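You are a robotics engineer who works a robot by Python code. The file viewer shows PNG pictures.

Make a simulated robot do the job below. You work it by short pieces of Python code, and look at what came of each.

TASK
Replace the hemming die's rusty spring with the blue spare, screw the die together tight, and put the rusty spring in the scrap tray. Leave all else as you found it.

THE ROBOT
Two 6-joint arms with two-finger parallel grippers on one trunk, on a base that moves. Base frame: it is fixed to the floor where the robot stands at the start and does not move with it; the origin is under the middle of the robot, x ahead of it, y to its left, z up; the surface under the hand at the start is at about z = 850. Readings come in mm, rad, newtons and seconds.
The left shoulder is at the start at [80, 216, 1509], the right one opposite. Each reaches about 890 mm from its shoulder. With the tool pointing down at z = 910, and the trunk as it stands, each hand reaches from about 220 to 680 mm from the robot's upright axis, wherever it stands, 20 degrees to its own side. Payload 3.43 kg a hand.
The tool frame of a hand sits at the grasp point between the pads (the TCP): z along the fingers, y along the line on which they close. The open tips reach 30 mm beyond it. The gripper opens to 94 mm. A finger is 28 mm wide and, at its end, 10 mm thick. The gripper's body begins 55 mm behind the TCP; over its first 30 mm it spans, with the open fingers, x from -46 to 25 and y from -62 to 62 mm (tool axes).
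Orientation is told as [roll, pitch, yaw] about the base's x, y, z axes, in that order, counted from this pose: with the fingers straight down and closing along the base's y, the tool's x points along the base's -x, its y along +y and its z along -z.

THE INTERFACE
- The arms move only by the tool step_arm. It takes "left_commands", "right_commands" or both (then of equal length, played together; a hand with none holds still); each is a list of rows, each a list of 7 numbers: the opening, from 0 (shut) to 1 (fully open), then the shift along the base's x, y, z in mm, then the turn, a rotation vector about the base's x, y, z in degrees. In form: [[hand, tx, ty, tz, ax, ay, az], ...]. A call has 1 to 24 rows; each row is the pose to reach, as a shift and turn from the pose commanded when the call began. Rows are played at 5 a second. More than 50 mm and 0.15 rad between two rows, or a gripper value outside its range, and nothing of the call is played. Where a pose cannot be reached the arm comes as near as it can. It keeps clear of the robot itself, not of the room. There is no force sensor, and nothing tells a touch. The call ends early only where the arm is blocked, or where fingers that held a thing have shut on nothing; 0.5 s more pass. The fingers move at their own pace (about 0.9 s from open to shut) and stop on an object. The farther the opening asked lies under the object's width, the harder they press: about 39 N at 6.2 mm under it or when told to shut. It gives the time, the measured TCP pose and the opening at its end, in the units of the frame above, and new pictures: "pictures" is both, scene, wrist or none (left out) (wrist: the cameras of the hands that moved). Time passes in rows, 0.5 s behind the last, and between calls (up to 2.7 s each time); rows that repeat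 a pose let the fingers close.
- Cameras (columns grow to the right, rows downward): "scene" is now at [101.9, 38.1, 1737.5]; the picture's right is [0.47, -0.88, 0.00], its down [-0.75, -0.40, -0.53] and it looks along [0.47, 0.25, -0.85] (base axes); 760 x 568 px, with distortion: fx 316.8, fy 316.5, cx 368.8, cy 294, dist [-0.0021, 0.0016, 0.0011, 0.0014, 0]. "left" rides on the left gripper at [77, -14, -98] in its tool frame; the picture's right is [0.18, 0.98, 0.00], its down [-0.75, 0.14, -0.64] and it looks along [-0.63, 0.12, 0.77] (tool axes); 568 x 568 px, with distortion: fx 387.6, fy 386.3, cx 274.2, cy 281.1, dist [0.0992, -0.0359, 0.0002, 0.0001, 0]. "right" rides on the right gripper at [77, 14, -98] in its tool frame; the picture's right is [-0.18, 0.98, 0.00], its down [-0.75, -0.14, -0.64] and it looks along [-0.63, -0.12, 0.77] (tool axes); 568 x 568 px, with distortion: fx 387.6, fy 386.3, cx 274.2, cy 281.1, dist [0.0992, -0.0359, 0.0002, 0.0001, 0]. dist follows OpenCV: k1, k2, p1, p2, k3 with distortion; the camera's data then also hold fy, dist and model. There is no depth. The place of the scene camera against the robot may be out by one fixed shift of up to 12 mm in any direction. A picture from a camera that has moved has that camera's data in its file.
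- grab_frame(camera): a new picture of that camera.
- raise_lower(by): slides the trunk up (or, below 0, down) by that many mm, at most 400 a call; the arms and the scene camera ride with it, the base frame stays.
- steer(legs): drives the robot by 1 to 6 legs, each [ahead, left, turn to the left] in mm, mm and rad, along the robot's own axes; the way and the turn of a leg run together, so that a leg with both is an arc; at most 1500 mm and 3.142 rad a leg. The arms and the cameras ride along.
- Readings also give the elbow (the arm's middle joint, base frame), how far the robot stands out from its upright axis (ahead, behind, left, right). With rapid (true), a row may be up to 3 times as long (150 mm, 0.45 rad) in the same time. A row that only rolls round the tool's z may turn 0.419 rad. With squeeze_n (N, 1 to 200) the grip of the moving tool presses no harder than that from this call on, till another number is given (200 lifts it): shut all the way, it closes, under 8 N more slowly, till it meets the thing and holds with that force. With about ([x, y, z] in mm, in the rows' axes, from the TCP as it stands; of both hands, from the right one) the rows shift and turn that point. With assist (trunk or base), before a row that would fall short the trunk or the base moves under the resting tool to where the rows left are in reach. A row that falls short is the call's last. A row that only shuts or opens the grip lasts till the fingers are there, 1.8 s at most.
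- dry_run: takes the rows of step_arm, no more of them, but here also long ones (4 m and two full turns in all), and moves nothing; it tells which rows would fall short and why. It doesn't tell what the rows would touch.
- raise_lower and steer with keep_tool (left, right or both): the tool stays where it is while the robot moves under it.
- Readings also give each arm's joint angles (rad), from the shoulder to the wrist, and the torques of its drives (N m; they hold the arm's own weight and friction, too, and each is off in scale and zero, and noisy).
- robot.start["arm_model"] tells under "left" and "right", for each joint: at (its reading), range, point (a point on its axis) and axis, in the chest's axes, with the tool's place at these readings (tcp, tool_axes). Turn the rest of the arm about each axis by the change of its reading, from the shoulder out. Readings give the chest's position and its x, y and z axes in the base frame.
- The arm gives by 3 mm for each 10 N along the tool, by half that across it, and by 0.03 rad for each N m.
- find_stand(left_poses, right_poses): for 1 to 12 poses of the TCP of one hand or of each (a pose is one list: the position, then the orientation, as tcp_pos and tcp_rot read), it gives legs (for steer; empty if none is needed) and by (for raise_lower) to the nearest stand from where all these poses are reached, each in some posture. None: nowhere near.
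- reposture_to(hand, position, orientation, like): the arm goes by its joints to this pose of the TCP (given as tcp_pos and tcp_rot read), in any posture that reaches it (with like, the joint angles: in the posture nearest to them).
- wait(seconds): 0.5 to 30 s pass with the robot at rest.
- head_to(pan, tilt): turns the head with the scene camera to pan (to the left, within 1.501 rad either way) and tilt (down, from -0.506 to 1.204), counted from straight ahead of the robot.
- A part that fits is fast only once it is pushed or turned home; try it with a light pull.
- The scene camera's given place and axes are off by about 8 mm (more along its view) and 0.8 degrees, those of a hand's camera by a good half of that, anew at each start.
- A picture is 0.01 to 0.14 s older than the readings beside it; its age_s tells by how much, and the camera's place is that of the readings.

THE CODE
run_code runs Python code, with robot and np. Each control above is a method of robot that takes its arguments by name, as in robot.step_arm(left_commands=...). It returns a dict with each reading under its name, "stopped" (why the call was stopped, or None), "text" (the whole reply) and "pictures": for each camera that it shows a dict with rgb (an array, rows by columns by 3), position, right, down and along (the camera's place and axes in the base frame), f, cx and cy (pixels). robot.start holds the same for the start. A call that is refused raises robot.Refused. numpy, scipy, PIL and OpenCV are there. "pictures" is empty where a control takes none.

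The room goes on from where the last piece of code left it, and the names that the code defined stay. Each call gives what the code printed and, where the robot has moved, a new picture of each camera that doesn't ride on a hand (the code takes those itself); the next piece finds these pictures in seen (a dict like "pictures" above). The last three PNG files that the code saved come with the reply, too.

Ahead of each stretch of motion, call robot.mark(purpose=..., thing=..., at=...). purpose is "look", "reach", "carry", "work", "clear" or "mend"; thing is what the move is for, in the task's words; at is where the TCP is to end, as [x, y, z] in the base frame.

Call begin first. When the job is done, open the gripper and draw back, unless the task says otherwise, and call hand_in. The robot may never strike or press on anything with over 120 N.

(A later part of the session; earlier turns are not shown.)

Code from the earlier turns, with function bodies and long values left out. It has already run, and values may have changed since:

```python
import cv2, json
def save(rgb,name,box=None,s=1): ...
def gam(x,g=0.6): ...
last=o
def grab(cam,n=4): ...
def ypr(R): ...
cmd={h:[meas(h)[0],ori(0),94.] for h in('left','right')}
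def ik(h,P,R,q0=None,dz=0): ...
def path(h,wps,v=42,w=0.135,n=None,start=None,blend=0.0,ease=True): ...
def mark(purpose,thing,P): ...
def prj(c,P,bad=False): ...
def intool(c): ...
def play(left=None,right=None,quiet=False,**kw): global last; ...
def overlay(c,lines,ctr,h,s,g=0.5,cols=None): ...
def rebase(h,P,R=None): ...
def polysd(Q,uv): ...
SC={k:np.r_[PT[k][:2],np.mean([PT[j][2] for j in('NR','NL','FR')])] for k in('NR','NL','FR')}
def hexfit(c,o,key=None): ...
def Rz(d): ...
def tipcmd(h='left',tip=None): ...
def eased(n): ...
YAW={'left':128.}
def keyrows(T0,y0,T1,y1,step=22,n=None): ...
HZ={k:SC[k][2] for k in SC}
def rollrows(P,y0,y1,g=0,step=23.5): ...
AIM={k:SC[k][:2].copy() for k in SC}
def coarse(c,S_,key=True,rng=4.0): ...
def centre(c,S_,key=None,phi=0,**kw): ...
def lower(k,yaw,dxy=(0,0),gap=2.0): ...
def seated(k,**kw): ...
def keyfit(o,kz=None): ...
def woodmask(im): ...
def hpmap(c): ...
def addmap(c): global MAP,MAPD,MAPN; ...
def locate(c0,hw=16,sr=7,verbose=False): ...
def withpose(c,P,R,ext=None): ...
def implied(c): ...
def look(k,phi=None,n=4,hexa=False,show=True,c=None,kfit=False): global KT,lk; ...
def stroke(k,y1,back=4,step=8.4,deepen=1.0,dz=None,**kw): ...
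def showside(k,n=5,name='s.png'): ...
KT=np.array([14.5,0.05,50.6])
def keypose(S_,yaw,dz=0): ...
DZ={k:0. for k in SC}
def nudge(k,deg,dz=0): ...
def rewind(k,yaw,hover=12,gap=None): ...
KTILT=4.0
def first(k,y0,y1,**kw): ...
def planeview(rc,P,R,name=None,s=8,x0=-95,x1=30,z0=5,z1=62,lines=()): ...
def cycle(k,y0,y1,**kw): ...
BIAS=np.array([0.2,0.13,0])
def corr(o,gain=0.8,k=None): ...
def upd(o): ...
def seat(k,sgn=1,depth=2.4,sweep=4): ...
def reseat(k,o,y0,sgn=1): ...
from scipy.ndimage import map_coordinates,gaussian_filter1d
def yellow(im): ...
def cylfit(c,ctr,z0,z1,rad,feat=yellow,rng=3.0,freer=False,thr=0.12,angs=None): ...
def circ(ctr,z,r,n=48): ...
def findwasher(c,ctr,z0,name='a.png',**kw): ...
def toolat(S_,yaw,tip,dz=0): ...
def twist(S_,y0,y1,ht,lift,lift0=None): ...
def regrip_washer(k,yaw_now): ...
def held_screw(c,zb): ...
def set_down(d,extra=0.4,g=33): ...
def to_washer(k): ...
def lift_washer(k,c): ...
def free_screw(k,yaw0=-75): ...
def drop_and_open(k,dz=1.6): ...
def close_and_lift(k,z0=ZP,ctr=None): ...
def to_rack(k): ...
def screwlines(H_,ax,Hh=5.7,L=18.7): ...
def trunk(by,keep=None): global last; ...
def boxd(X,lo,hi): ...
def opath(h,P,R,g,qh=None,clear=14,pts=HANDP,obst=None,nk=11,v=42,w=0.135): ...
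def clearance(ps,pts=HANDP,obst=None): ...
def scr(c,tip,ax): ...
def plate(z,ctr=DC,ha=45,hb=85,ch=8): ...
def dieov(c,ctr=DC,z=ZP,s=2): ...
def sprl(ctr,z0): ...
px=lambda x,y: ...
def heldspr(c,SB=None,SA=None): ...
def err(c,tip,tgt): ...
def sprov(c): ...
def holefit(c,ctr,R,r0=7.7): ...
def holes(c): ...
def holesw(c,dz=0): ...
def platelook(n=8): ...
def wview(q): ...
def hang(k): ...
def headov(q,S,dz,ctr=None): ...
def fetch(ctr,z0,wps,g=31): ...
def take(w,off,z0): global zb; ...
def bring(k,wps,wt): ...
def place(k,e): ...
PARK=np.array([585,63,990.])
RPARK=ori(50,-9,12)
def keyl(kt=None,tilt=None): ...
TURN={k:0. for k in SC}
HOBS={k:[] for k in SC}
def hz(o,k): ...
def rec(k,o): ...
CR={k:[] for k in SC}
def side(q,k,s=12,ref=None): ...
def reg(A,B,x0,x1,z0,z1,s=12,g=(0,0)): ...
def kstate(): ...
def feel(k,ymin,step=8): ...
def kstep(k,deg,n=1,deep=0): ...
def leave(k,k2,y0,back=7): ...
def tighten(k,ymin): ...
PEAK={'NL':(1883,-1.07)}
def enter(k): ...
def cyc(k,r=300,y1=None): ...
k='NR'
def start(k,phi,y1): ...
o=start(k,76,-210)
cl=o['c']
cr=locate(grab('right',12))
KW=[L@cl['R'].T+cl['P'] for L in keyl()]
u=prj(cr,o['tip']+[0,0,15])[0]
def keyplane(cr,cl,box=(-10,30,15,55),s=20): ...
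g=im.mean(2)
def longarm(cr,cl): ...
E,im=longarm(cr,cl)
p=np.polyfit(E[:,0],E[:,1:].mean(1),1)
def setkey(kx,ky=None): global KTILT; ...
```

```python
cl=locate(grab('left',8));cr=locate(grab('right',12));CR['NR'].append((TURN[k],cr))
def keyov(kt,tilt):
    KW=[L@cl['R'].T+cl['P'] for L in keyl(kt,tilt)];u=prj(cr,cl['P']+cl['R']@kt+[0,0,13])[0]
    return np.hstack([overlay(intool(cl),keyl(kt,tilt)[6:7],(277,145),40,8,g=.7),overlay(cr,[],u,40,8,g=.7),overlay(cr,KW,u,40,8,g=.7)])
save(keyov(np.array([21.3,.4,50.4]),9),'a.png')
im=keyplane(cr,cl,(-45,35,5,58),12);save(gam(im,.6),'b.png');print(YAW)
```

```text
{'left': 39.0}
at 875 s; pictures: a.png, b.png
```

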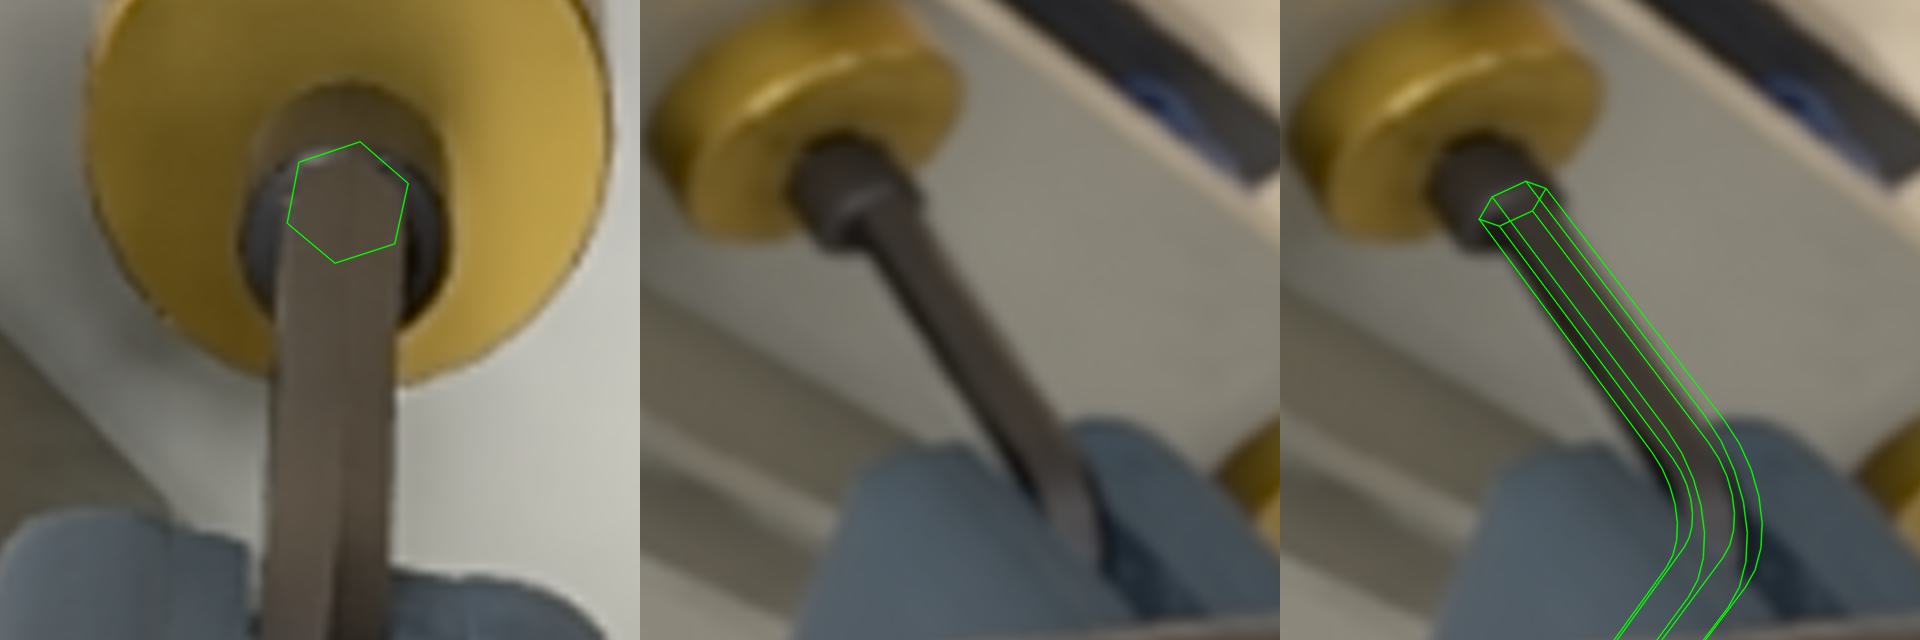

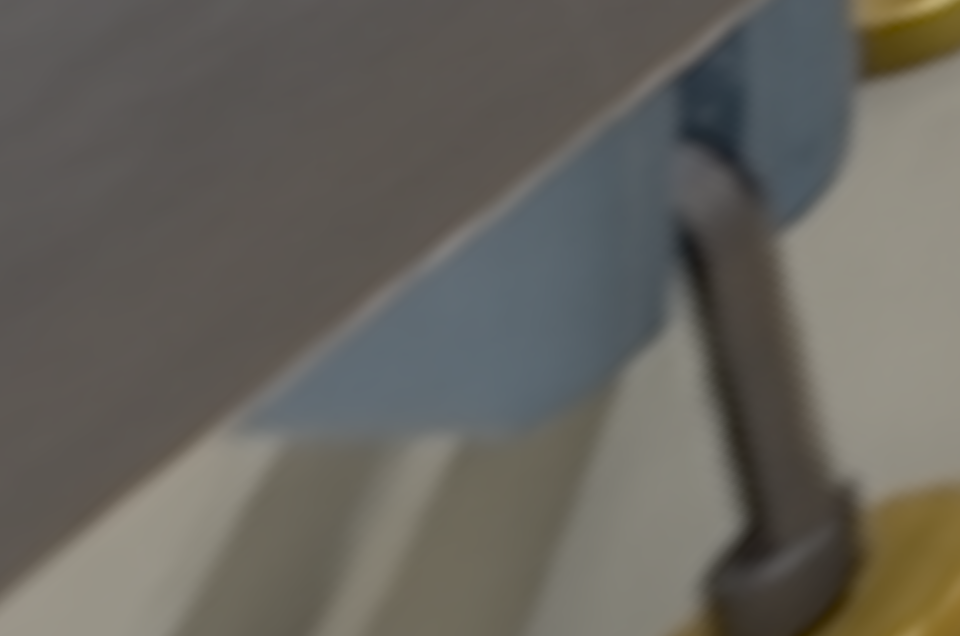

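```python
def setkey(kx,ky=None):
    global KTILT
    KT[0]=kx;KT[1]=KT[1] if ky is None else ky;KTILT=12.2+(kx-20.95)*0.8;KT[2]=50.4
P0,Ra,_=cmd['left'];setkey(20.95,0.3)
P1,R1=keypose(np.r_[SC[k][:2]-[1.2,-0.3],HZ[k]+1.6],39.5)
mark('mend','screw',P1)
play(left=[(P0+[0,0,2.5],Ra,0),(P0+[0,0,4.5],Ra,0)]+path('left',[(P1,R1,0)],n=2,start=(P0+[0,0,4.5],Ra,0)),quiet=True);YAW['left']=39.5
enter(k)
```

```text
NR S-SC [0.066 0.148] socket-tip [-0.453  1.016 -2.306] q 0.38  tip-cmd [ 1.719 -1.168  0.706] tau [1.99, 15.92, -0.4, 5.82, -0.29, 0.17, -0.1] 4.1
NR S-SC [0.067 0.29 ] socket-tip [ 0.162 -0.004  0.726] q 0.39  tip-cmd [ 1.447 -0.803  1.424] tau [1.99, 15.18, -0.43, 5.88, -0.06, 0.09, -0.14] 4.1
   tip-SC [-0.095  0.294]
NR S-SC [0.241 0.292] socket-tip [ 0.054 -0.185  0.893] q 0.42  tip-cmd [ 1.729 -0.621  1.257] tau [0.93, 14.64, -0.48, 4.96, 0.23, -0.08, -0.1] 4.1
Traceback (most recent call last):
  File "code180", line 8, in <module>
    enter(k)
    ~~~~~^^^
  File "code174", line 5, in enter
    assert o['d'][2]>1.3
           ^^^^^^^^^^^^^
AssertionError
at 878 s; pictures: scene, b.png, c.png
```

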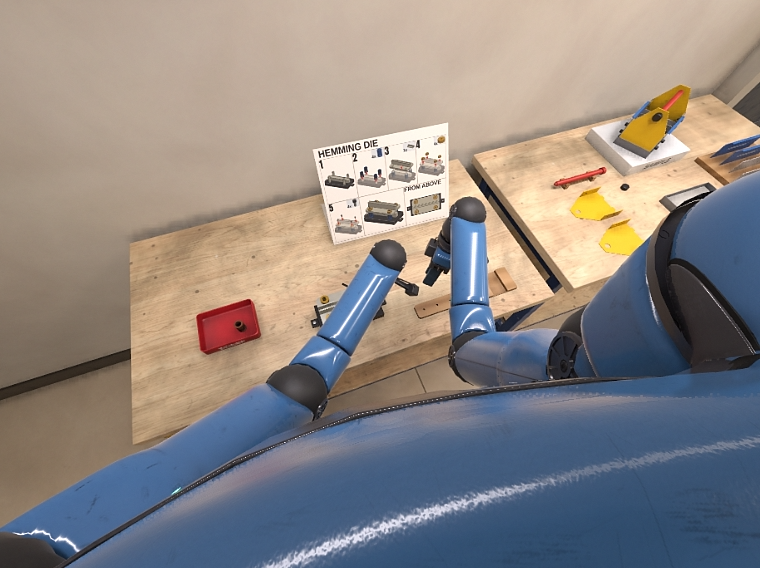

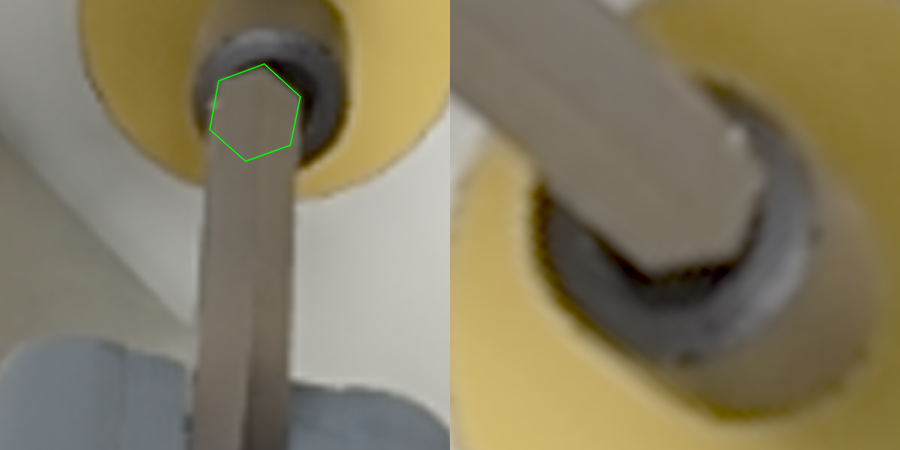

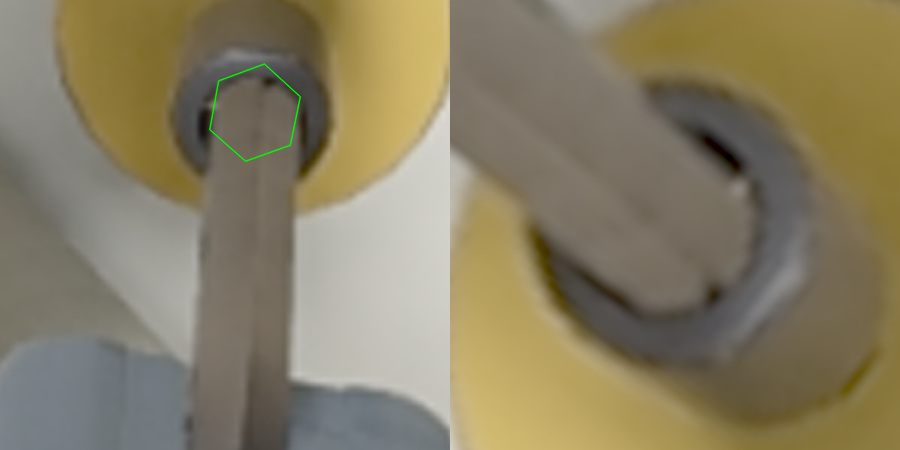

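```python
o=nudge(k,-3,-1.0)
```

```text
NR S-SC [0.16  0.258] socket-tip [-0.09  -0.311  2.451] q 0.38  tip-cmd [ 1.791 -0.528  0.699] tau [1.84, 14.98, -0.51, 5.45, 0.15, -0.26, -0.19] 4.1
at 878 s; pictures: scene, c.png
```

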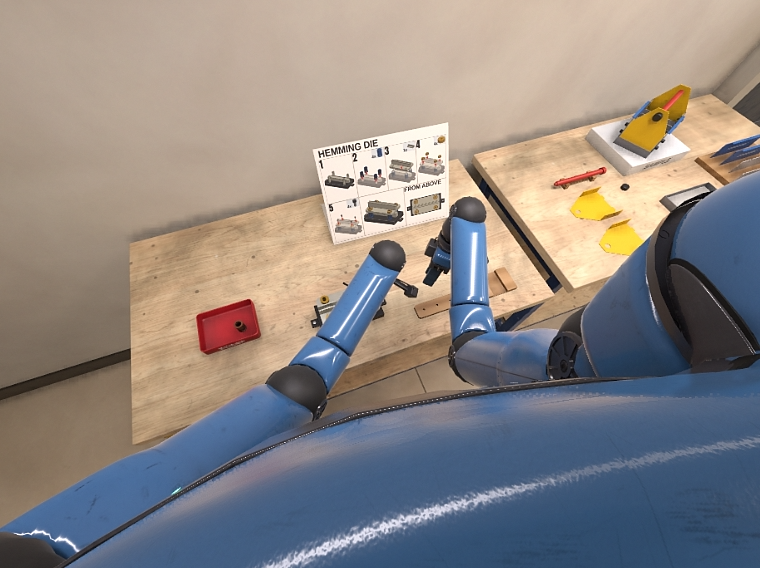

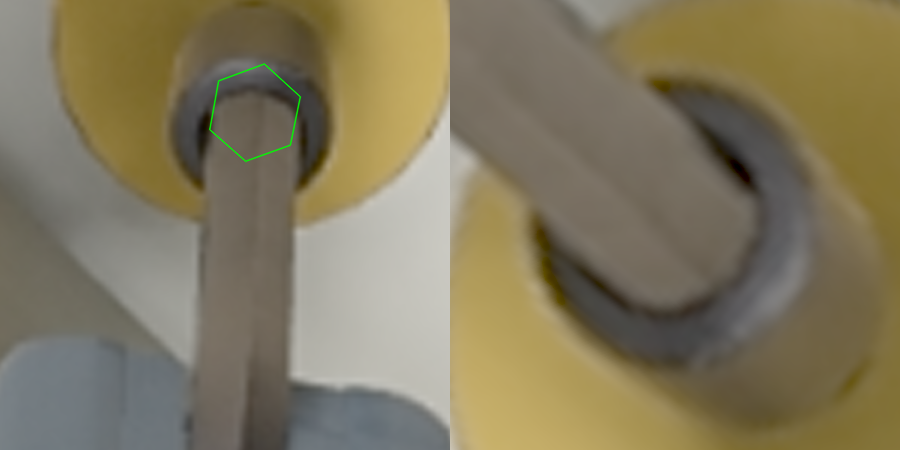

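```python
DZ['NR']=-0.7
stroke(k,-210,back=YAW['left']-30,deepen=0);TURN[k]+=240;o=look(k);upd(o);rec(k,o)
cl=o['c'];cr=locate(grab('right',12));E,im=longarm(cr,cl);p=np.polyfit(E[:,0],E[:,1:].mean(1),1);print('long arm tilt',-np.degrees(np.arctan(p[0])),'z at x=-30',np.polyval(p,-30));save(keyov(KT+BIAS,KTILT),'d.png')
def enter(k):
    q=look(k,kfit=True,show=False);assert abs(q['key'][0]-KT[0])<1.1,'key shifted?'
    o=seat(k,-1,sweep=2.5,depth=2.4)
    if o['d'][2]<1.3: o=nudge(k,3,-0.5)
    assert o['d'][2]>1.3
    assert abs((o['c']['R'].T@np.r_[o['d'][:2],0])[0])<0.9,'key shifted'
def cyc(k,r=300,y1=None):
    ye=YAW['left']+r;y1=YAW['left'] if y1 is None else y1
    rewind(k,ye+9,gap=1.3+DZ[k]);enter(k)
    stroke(k,y1,back=YAW['left']-ye,deepen=0.1);TURN[k]+=ye-y1;o=look(k);upd(o);rec(k,o);return o
o=cyc(k,240)
assert abs(HOBS[k][-1][2]-(HZ[k]-SC[k][2]))<0.7
o=tighten(k,-212)
cl=o['c'];cr=locate(grab('right',12));save(keyov(KT+BIAS,KTILT),'d.png')
```

```text
NR S-SC [-0.123 -0.16 ] socket-tip [ 0.41  -0.401  2.802] q 0.4  tip-cmd [-0.033 -0.559  0.348] tau [3.16, 19.51, -0.36, 6.51, -0.26, 0.34, -0.1] 4.1
   end offset [0.543 0.139] KT [21.213  0.3   50.4  ]
   turned 1362.5 seen height 1.26 model 1.17
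long arm tilt -0.5981210251651802 z at x=-30 26.52445054945055
  key tip 20.92 0.13
NR S-SC [0.122 0.244] socket-tip [-0.572 -0.032 -2.028] q 0.41  tip-cmd [ 1.194 -0.524  1.428] tau [2.24, 16.28, -0.37, 5.63, -0.21, 0.17, -0.12] 4.1
NR S-SC [0.123 0.248] socket-tip [-0.574 -0.035 -2.021] q 0.41  tip-cmd [ 1.197 -0.517  1.421] tau [2.24, 16.28, -0.37, 5.63, -0.21, 0.17, -0.12] 4.1
NR S-SC [0.085 0.176] socket-tip [-0.204 -0.307  2.161] q 0.4  tip-cmd [ 1.25  -0.194  0.589] tau [2.12, 15.74, -0.42, 6.29, -0.25, 0.02, -0.13] 4.1
   tip-SC [0.289 0.483]
NR S-SC [-0.346  0.058] socket-tip [ 0.147 -0.284  2.091] q 0.44  tip-cmd [ 0.007 -0.458  0.759] tau [2.25, 17.57, -0.34, 5.57, -0.3, 0.0, -0.09] 4.1
   end offset [0.264 0.171] KT [21.213  0.3   50.4  ]
   turned 1602.5 seen height 1.06 model 0.5
  key tip 21.04 0.1
NR S-SC [-0.108  0.261] socket-tip [-0.287 -0.112 -0.955] q 0.48  tip-cmd [ 0.679 -0.427  0.355] tau [2.15, 17.22, -0.39, 6.19, -0.13, -0.1, -0.14] 4.1
NR S-SC [-0.103  0.291] socket-tip [-0.283 -0.091 -0.967] q 0.49  tip-cmd [ 0.68  -0.418  0.367] tau [2.15, 17.22, -0.39, 6.19, -0.13, -0.1, -0.14] 4.1
NR S-SC [0.005 0.051] socket-tip [ 0.002 -0.481  2.261] q 0.45  tip-cmd [ 0.668 -0.122  0.489] tau [1.49, 17.21, -0.6, 5.9, -0.13, -0.19, -0.15] 4.1
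   tip-SC [0.003 0.532]
NR S-SC [ 0.033 -0.016] socket-tip [0.401 0.461 2.542] q 0.44  tip-cmd [ 0.133 -1.277  0.308] tau [2.82, 16.63, -0.35, 5.48, -0.1, -0.41, -0.55] 4.1
   end offset [ 0.555 -0.219] KT [21.489  0.3   50.4  ]
   turned 1845.0 seen height -0.2 model -0.17
  at 1845.0 -0.55 4.1 0.4942925012069958
  yaw -168.5 turned 1861.0 tau7 -0.73 open 4.1 lag 0.8
  yaw -184.5 turned 1877.0 tau7 -0.91 open 4.1 lag 1.14
  yaw -192.5 turned 1885.0 tau7 -0.98 open 4.2 lag 1.36
NR S-SC [-0.324  0.063] socket-tip [-0.131  0.243  2.4  ] q 0.43  tip-cmd [ 0.069 -1.104  0.509] tau [1.95, 17.99, -0.37, 6.81, -0.6, -0.42, -0.98] 4.2
   turned 1885.0 seen height 0.24 model -0.28
at 913 s; pictures: scene, c.png, a.png, d.png
```

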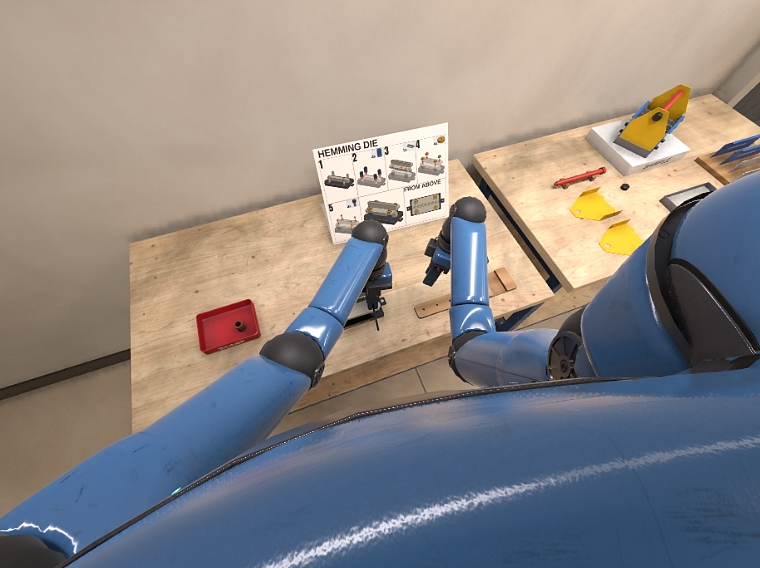

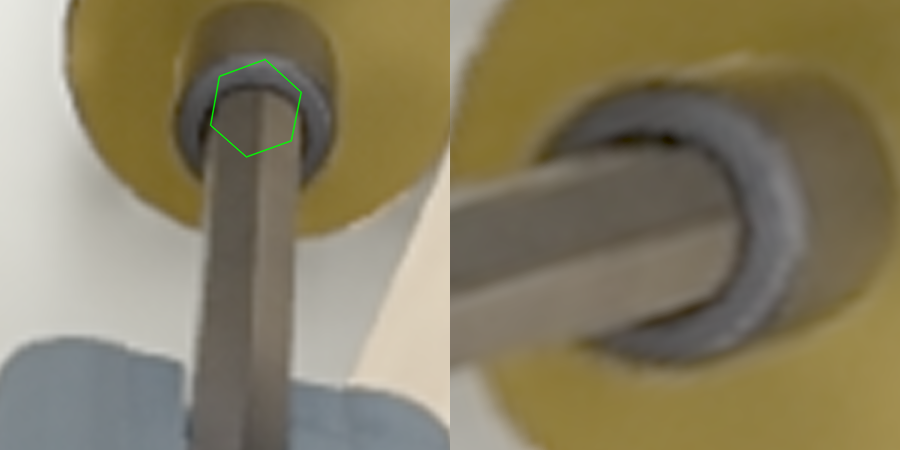

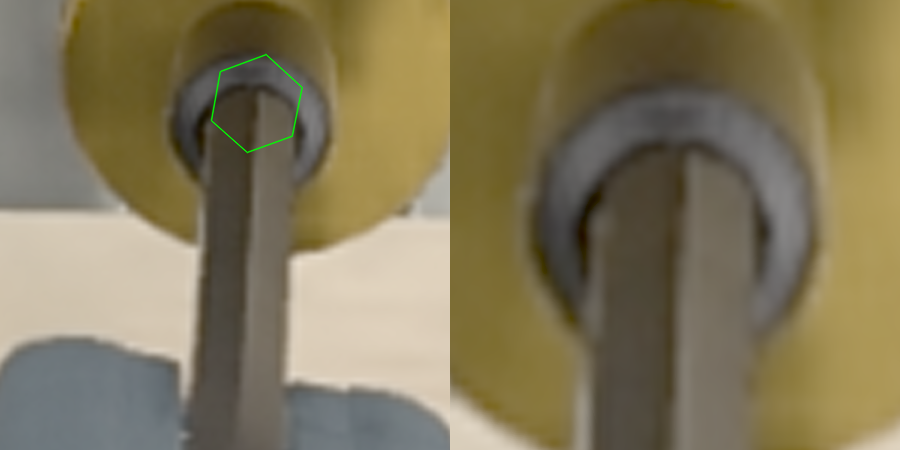

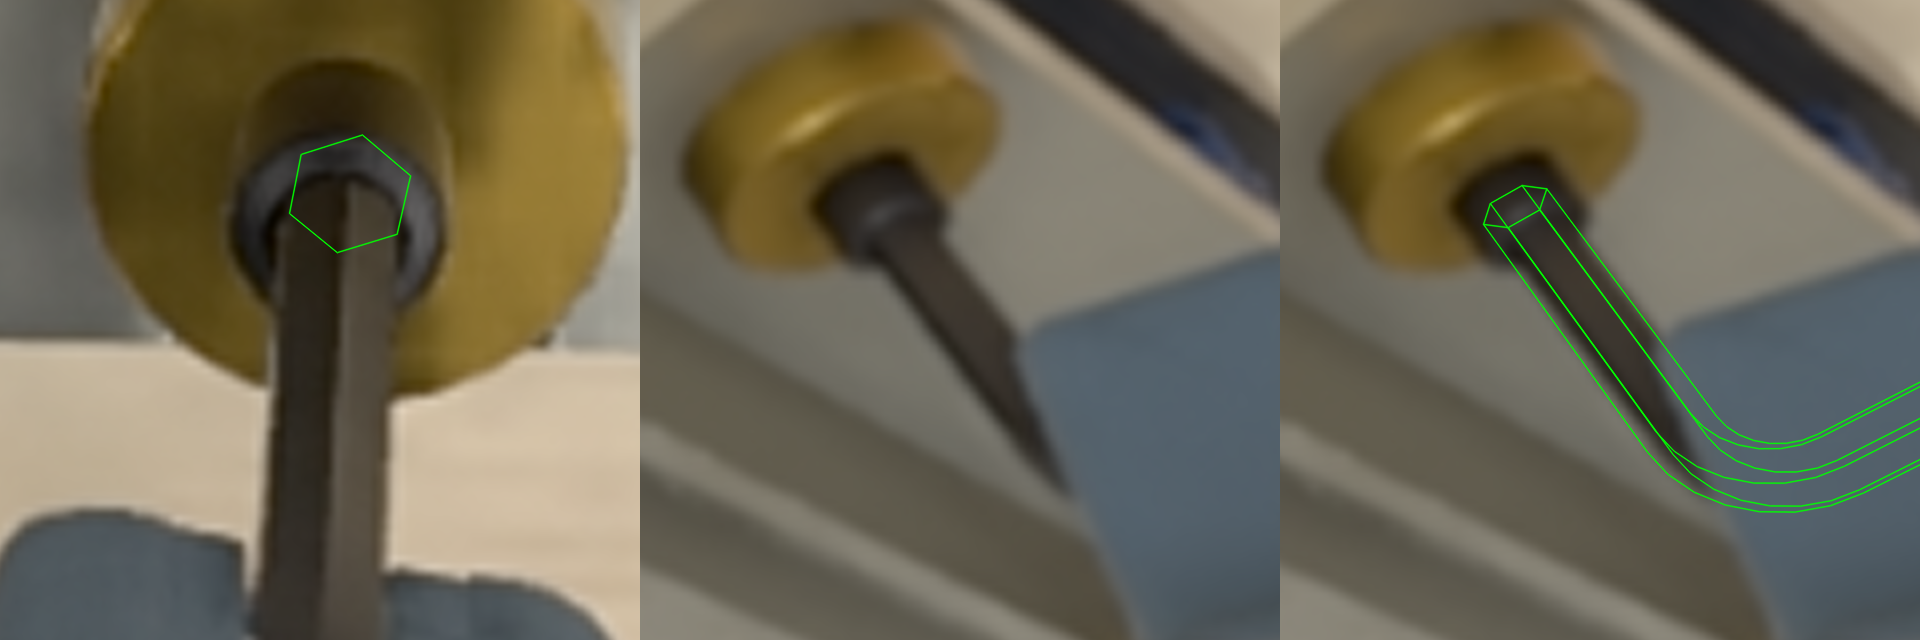

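```python
t,op,lag=kstep(k,-5);PEAK[k]=(TURN[k],t)
cl=locate(grab('left',6));cr=locate(grab('right',12));im=keyplane(cr,cl,(-45,35,5,58),12);save(gam(im,.6),'d.png')
E,_=longarm(cr,cl);print(E.T)
q='FR';qq=None;ok=[]
for y in range(-192,-225,-2): qq,e_,m=ik('left',*keypose(np.r_[AIM[q],930],y),qq);ok.append((y,m))
qq=None
for y in range(-190,140,2): qq,e_,m=ik('left',*keypose(np.r_[AIM[q],945],y),qq);ok.append((y,m if e_<.3 else -1))
ok.sort();g=[y for y,m in ok if m>0.03];print(g[0],g[-1],len(g)==(g[-1]-g[0])//2+1)
setkey(21.2,0.2)
o=leave('NR','FR',121,back=8);k='FR'
save(overlay(intool(o['c']),keyl()[6:7],(277,130),45,9,g=.6),'b.png')
```

```text
yaw -197.5 turned 1890.0 tau7 -1.05 open 4.2 lag 1.65
[[-31.   -30.   -29.   -28.   -27.   -26.   -25.   -24.   -23.   -22.   -21.  ]
 [ 26.15  25.85  25.6   25.35  25.    24.7   24.4   24.15  24.2   23.9   23.6 ]
 [ 31.85  31.6   31.25  30.95  30.65  30.35  30.05  29.7   29.4   29.55  29.3 ]]
-208 128 True
lowest key point on the way 949.0
FR S-SC [-0.136  0.396] socket-tip [ -0.834  -0.708 -18.304] q 0.44 (-3.1, 0.33, 3.0) tip-cmd [ 0.998 -0.196  0.304] tau [1.62, 19.94, -0.41, 5.3, -0.08, -0.11, -0.08] 4.2
at 919 s; pictures: scene, d.png, a.png, b.png
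```

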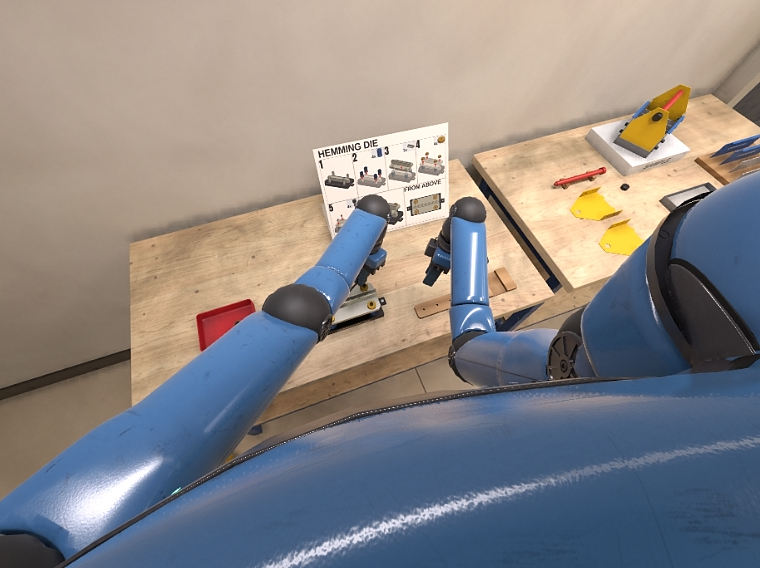

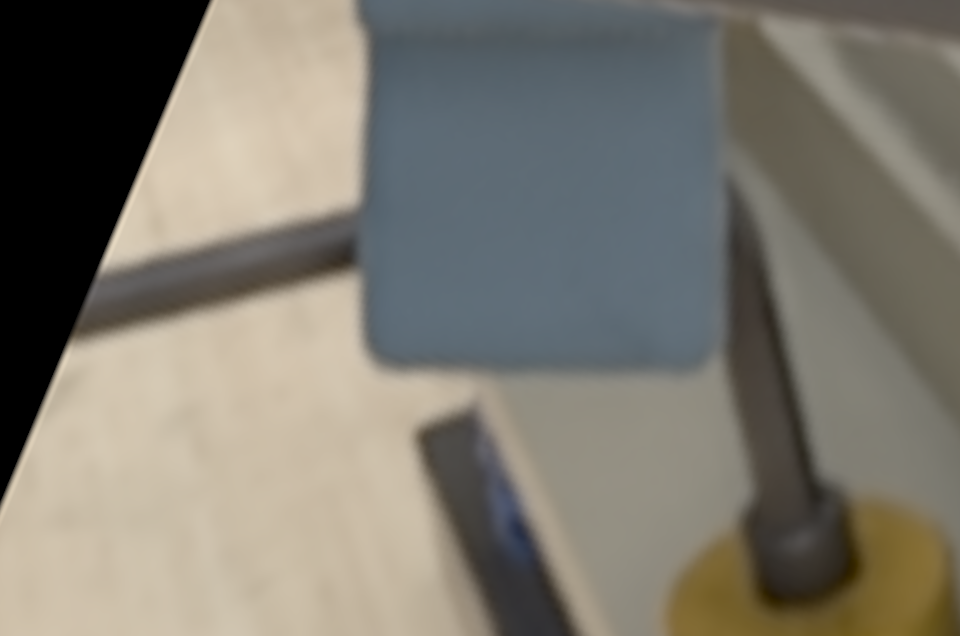

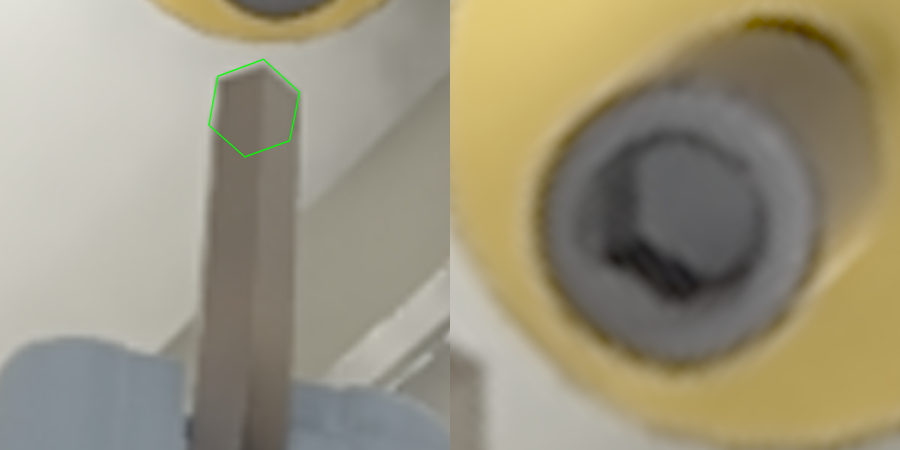

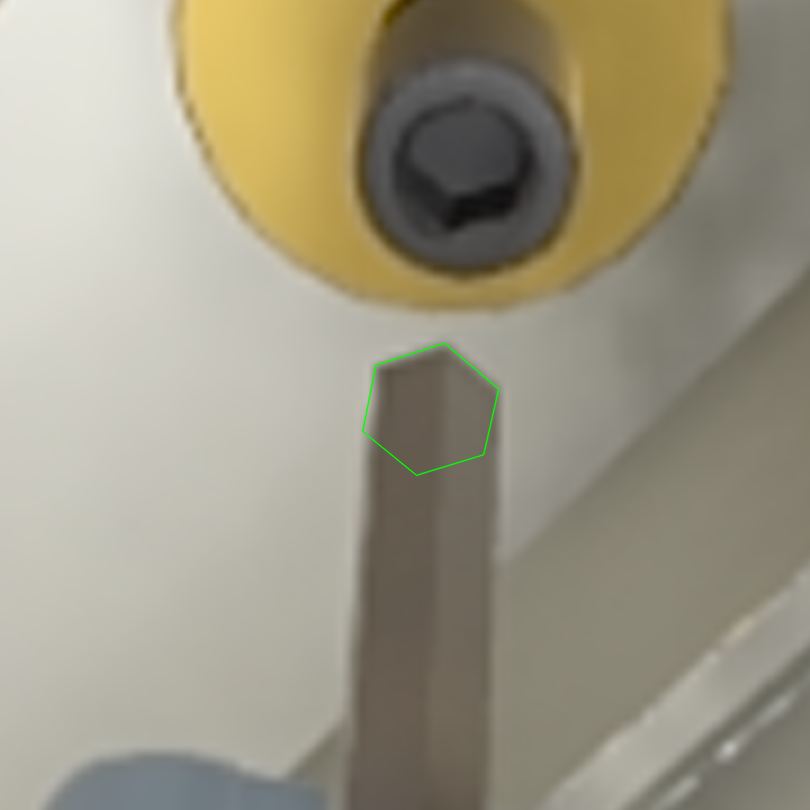

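```python
def setkey(kx,ky=None):
    global KTILT
    KT[0]=kx;KT[1]=KT[1] if ky is None else ky;KTILT=13.3+(kx-20.85)*0.6;KT[2]=50.4
setkey(20.85,0.25);DZ['FR']=-0.3;AIM['FR']=AIM['FR']+[0,-0.3]
o=start(k,118.5,-205)
o=cyc(k,300)
assert HOBS[k][-2][2]-HOBS[k][-1][2]>0.35
for r in(300,240,240,240): o=cyc(k,r)
assert abs(HOBS[k][-1][2]-(HZ[k]-SC[k][2]))<0.7
o=tighten(k,-206)
```

```text
INFEASIBLE left [633.822 250.234 988.793] [119.7 -13.3   0. ] [-0.735  0.985  0.     0.218 -0.073 -1.417  2.842] 1.96 0.16
Traceback (most recent call last):
  File "code184", line 5, in <module>
    o=start(k,118.5,-205)
  File "code176", line 4, in start
    lower(k,phi+1.2,lk['d'][:2]*.7,gap=1.2+DZ[k]*.5);enter(k)
    ~~~~~^^^^^^^^^^^^^^^^^^^^^^^^^^^^^^^^^^^^^^^^^^^
  File "code39", line 4, in lower
    play(left=path('left',[(*keypose(T1,yaw),0)],v=9),quiet=True);YAW['left']=yaw
    ~~~~^^^^^^^^^^^^^^^^^^^^^^^^^^^^^^^^^^^^^^^^^^^^^^^^^^^^^^^^^
  File "code17", line 15, in play
    assert feasible(h,H[h]); H[h]+=[H[h][-1]]*(n-len(H[h]))
           ~~~~~~~~^^^^^^^^
AssertionError
at 919 s; pictures: none, as the robot has not moved
```

```python
for dz in(-20,-35,-50):
    out=[]
    for z in(926,946):
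        qq=np.array(last['left_joint angles']);qq[3]=max(qq[3],.6);mm=[];el=[];ee=[]
        for y in range(120,-207,-6):
            qq,e_,m=ik('left',*keypose(np.r_[AIM['FR'],z],y),qq,dz);mm.append(m);el.append(qq[3]);ee.append(e_)
        out.append((min(mm),round(min(el),2),max(ee)))
    print(dz,out,ik('right',PARK,RPARK,None,dz)[1:])
print(last['left_joint angles'])
```

```text
-20 [(0.125, np.float64(0.35), 0.0), (0.134, np.float64(0.56), 0.0)] (0.0, 0.021)
-35 [(0.132, np.float64(0.53), 0.0), (0.138, np.float64(0.66), 0.0)] (0.0, -0.023)
-50 [(0.137, np.float64(0.63), 0.0), (0.142, np.float64(0.73), 0.0)] (0.0, -0.066)
[-0.73, 0.862, 0.0, 0.525, -0.065, -1.595, 2.843]
at 919 s; pictures: none, as the robot has not moved
```

```python
mark('reach','screw',cmd['left'][0]-[0,0,20]);trunk(-30,keep='left')
o=look(k,n=8,hexa=True);print(ypr(o['c']['R']),ypr(cmd['left'][1]))
```

```text
trunk -29.299999999999955 None []
left t 920.3 pos [ 635.347  249.9   1006.5  ] ypr [120.722 -12.433   0.057] err [ 1.549 -1.458  0.825] [-0.     0.065 -0.265] open 4.2 
   q [-0.731, 0.815, 0.0, 0.717, -0.065, -1.74, 2.833] tau [1.96, 20.07, -0.37, 5.55, -0.05, -0.08, -0.09] chest z 1478.4
right t 920.3 pos [585.594  62.706 959.4  ] ypr [50.077 -8.881 12.032] err [ 0.594 -0.294 -1.3  ] [-0.071  0.101  0.082] open 28.5 
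   q [0.417, 0.206, 0.0, 1.566, 0.22, -1.929, -1.248] tau [0.82, 10.51, -0.65, 7.08, 0.29, -0.17, -0.25] chest z 1478.4
FR S-SC [-0.089  0.593] socket-tip [ -0.579  -0.265 -19.642] q 0.45 (-4.4, 0.4, 3.31) tip-cmd [ 1.008 -0.709  1.567] tau [1.96, 20.07, -0.37, 5.55, -0.05, -0.08, -0.09] 4.2
[120.719 -12.423  -0.02 ] [121.  -12.4   0. ]
at 920 s; pictures: scene, a.png
```

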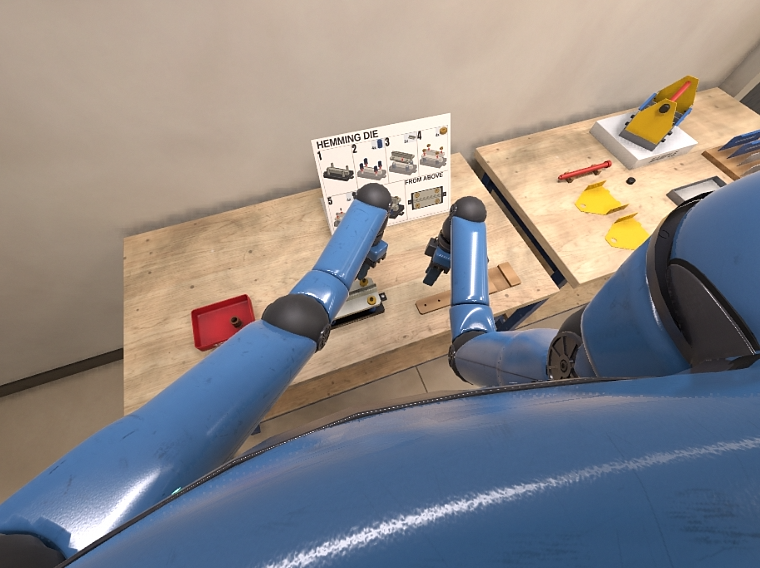

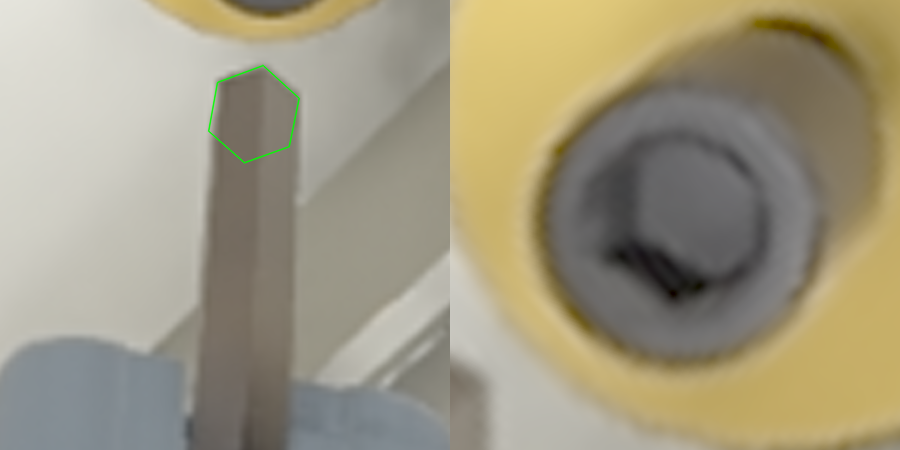

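```python
rebase('left',cmd['left'][0]+[0,0,1.3]);DZ['FR']=0;setkey(20.75,0.25)
o=start(k,118,-205)
o=cyc(k,300)
assert HOBS[k][-2][2]-HOBS[k][-1][2]>0.35
for r in(300,240,240,240): o=cyc(k,r)
assert abs(HOBS[k][-1][2]-(HZ[k]-SC[k][2]))<0.7
o=tighten(k,-206)
```

```text
key tip 20.9 0.17
FR S-SC [-0.138  0.676] socket-tip [-0.243 -0.239 -0.574] q 0.39  tip-cmd [ 1.079 -0.55  -0.626] tau [1.73, 19.28, -0.35, 5.6, -0.04, -0.26, -0.07] 4.2
FR S-SC [-0.132  0.665] socket-tip [-0.243 -0.237 -0.561] q 0.4  tip-cmd [ 1.085 -0.563 -0.639] tau [1.73, 19.28, -0.35, 5.6, -0.04, -0.26, -0.07] 4.2
FR S-SC [0.016 0.261] socket-tip [ 0.329 -0.579  3.342] q 0.36  tip-cmd [ 0.849 -0.53  -0.942] tau [1.58, 19.5, -0.46, 5.31, -0.11, -0.19, -0.11] 4.2
   tip-SC [-0.312  0.84 ]
FR S-SC [-0.277  0.274] socket-tip [ 0.55  -0.391  3.131] q 0.28  tip-cmd [-0.528 -0.335 -0.631] tau [3.66, 20.67, -0.42, 6.32, -0.32, -0.42, -0.12] 4.2
   end offset [0.647 0.118] KT [21.117  0.25  50.4  ]
   turned 319.5 seen height 4.61 model 4.07
  key tip 21.18 0.2
FR S-SC [-0.048  0.27 ] socket-tip [-0.918 -0.655 -0.465] q 0.43  tip-cmd [ 1.169 -0.075 -0.835] tau [2.07, 20.12, -0.37, 5.4, -0.11, -0.1, -0.1] 4.2
FR S-SC [-0.068  0.291] socket-tip [-0.924 -0.637 -0.483] q 0.43  tip-cmd [ 1.156 -0.072 -0.817] tau [2.07, 20.12, -0.37, 5.4, -0.11, -0.1, -0.1] 4.2
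FR S-SC [0.078 0.053] socket-tip [ 0.051 -0.637  3.43 ] q 0.38  tip-cmd [ 1.048  0.272 -1.03 ] tau [1.24, 19.39, -0.33, 5.79, 0.03, 0.02, -0.15] 4.2
   tip-SC [0.028 0.69 ]
FR S-SC [-0.571  0.501] socket-tip [ 0.157 -0.189  3.12 ] q 0.28  tip-cmd [-0.428 -0.311 -0.62 ] tau [2.34, 19.65, -0.38, 4.9, -0.28, -0.12, -0.09] 4.2
   end offset [0.216 0.104] KT [21.117  0.25  50.4  ]
   turned 619.5 seen height 4.3 model 3.23
Traceback (most recent call last):
  File "code187", line 4, in <module>
    assert HOBS[k][-2][2]-HOBS[k][-1][2]>0.35
           ^^^^^^^^^^^^^^^^^^^^^^^^^^^^^^^^^^
AssertionError
at 946 s; pictures: scene, b.png, c.png, a.png
```

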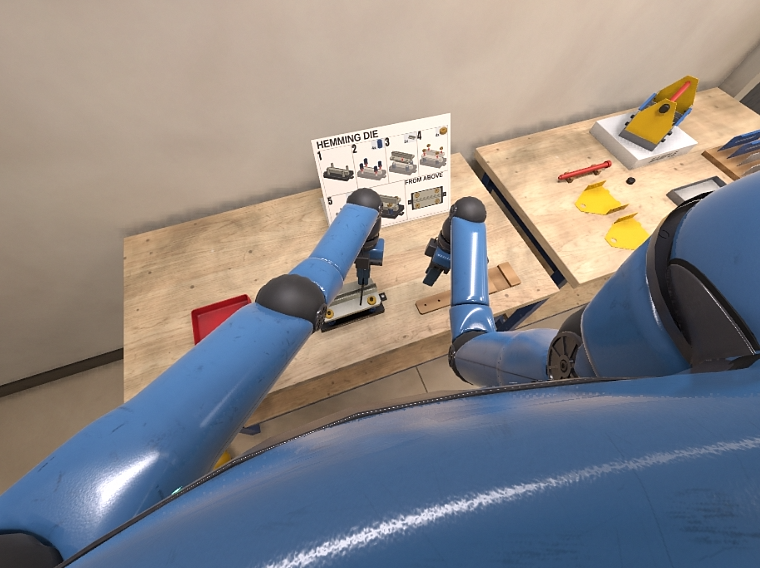

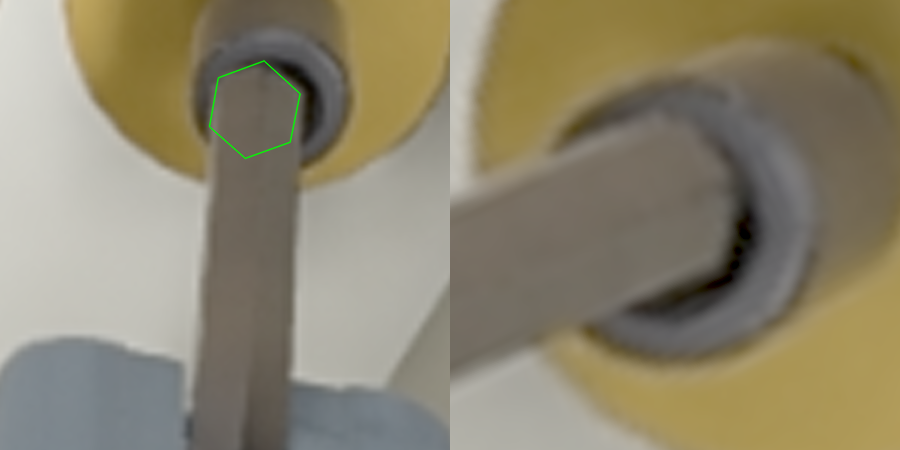

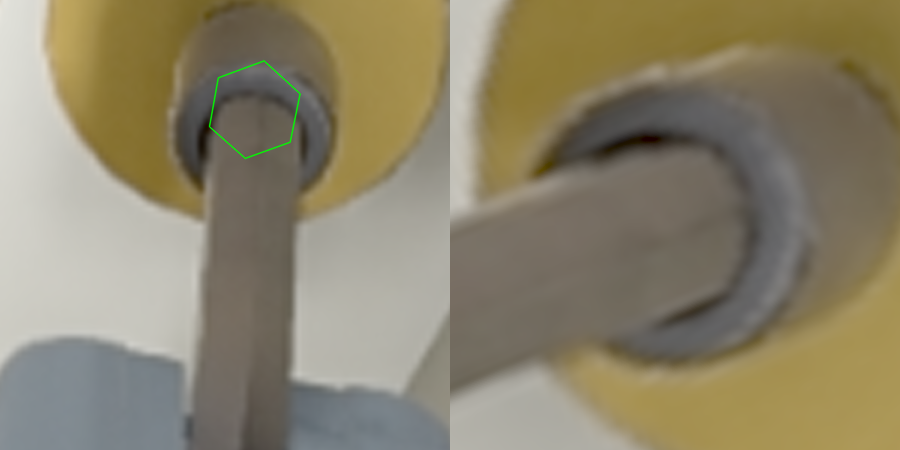

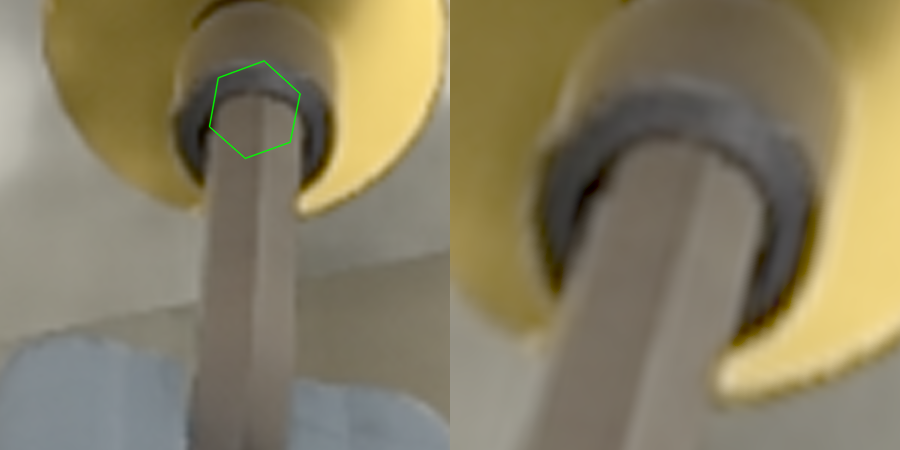

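```python
DZ['FR']=0.9
for r in(300,240,240,240): o=cyc(k,r)
assert HOBS[k][-1][2]<1.7
o=tighten(k,-206)
```

```text
key tip 21.3 0.14
FR S-SC [0.076 0.23 ] socket-tip [-0.375 -0.659 -1.561] q 0.43  tip-cmd [ 0.751 -0.111 -0.639] tau [2.04, 20.35, -0.48, 5.46, -0.15, -0.09, -0.12] 4.2
FR S-SC [0.094 0.231] socket-tip [-0.375 -0.659 -1.552] q 0.42  tip-cmd [ 0.769 -0.111 -0.648] tau [2.04, 20.35, -0.48, 5.46, -0.15, -0.09, -0.12] 4.2
FR S-SC [0.046 0.027] socket-tip [ 0.131 -0.754  2.731] q 0.41  tip-cmd [ 0.537  0.356 -0.781] tau [2.0, 20.44, -0.47, 5.82, 0.04, -0.31, -0.15] 4.2
   tip-SC [-0.085  0.781]
FR S-SC [-0.572  0.433] socket-tip [ 0.234 -0.189  2.732] q 0.29  tip-cmd [-0.506 -0.379 -0.682] tau [1.98, 20.88, -0.4, 5.57, -0.17, -0.3, -0.09] 4.3
   end offset [0.284 0.07 ] KT [21.117  0.25  50.4  ]
   turned 919.5 seen height 3.44 model 2.4
  key tip 21.38 0.03
FR S-SC [-0.159 -0.262] socket-tip [-0.752 -1.099 -0.188] q 0.4  tip-cmd [ 0.893 -0.162 -2.012] tau [1.98, 18.43, -0.42, 6.32, -0.26, 0.1, -0.14] 4.3
FR S-SC [-0.154 -0.272] socket-tip [-0.757 -1.103 -0.181] q 0.4  tip-cmd [ 0.903 -0.168 -2.019] tau [1.98, 18.43, -0.42, 6.32, -0.26, 0.1, -0.14] 4.3
FR S-SC [-0.201 -0.012] socket-tip [-0.436  0.706  0.049] q 0.32  tip-cmd [ 1.033 -0.911  1.901] tau [1.11, 15.2, -0.43, 4.77, 0.38, 0.08, -0.13] 4.3
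   tip-SC [ 0.235 -0.719]
FR S-SC [-0.221 -0.203] socket-tip [-0.471  0.636  0.224] q 0.32  tip-cmd [ 1.048 -1.031  2.226] tau [2.26, 15.16, -0.38, 4.12, -0.04, 0.07, -0.15] 4.2
Traceback (most recent call last):
  File "code188", line 2, in <module>
    for r in(300,240,240,240): o=cyc(k,r)
                                 ~~~^^^^^
  File "code182", line 12, in cyc
    rewind(k,ye+9,gap=1.3+DZ[k]);enter(k)
                                 ~~~~~^^^
  File "code182", line 8, in enter
    assert o['d'][2]>1.3
           ^^^^^^^^^^^^^
AssertionError
at 967 s; pictures: scene, a.png, b.png, c.png
```

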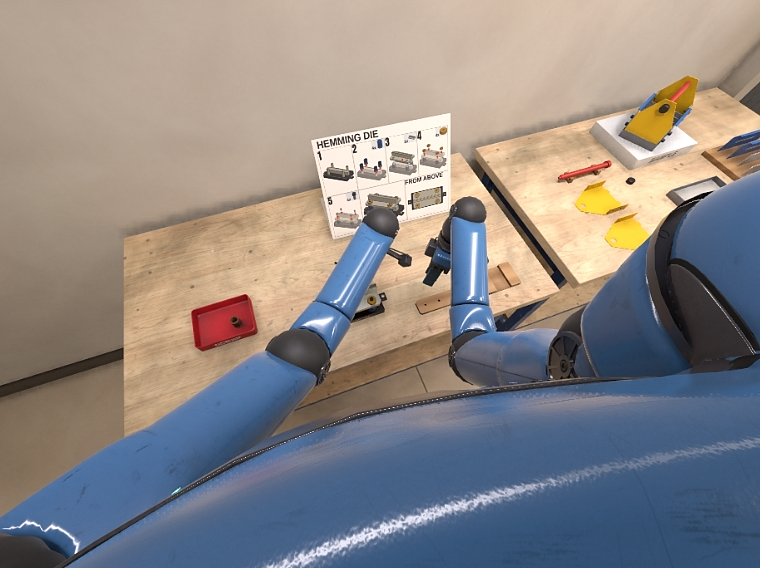

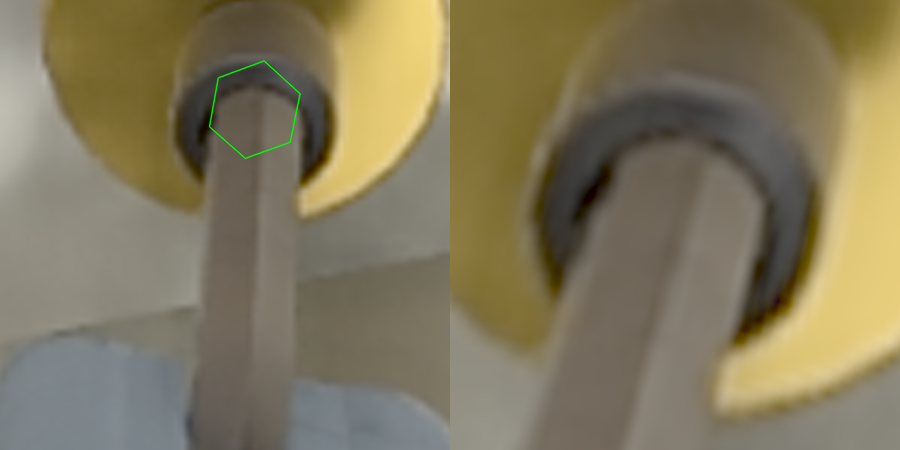

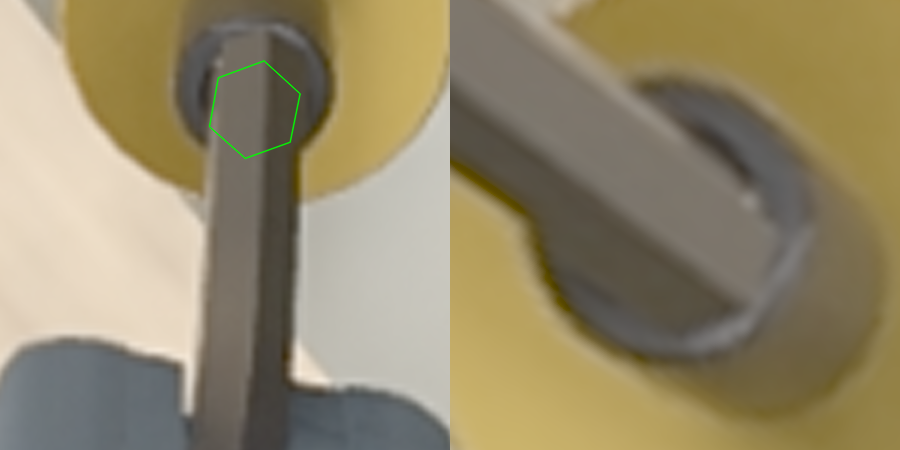

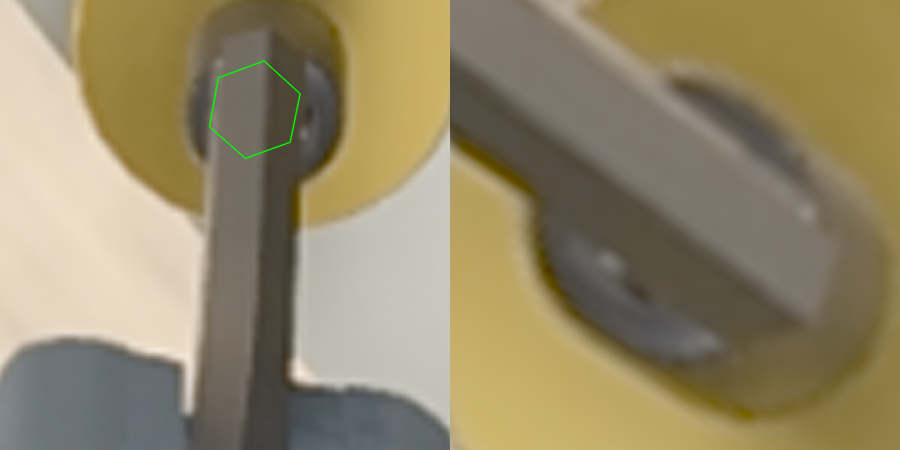

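```python
cl=locate(grab('left',8));cr=locate(grab('right',12));print(YAW)
save(keyov(np.array([23.5,.3,50.3]),17.5),'a.png');save(gam(cr['rgb'],.7),'b.png',(200,150,568,400),4)
s=grab('scene',12);KW=[L@cl['R'].T+cl['P'] for L in keyl(np.array([23.5,.3,50.3]),17.5)];u=prj(s,cl['P'])[0];save(np.hstack([overlay(s,l,u,50,7,g=.8) for l in([],KW)]),'c.png')
```

```text
{'left': 44.5}
at 967 s; pictures: a.png, b.png, c.png
```

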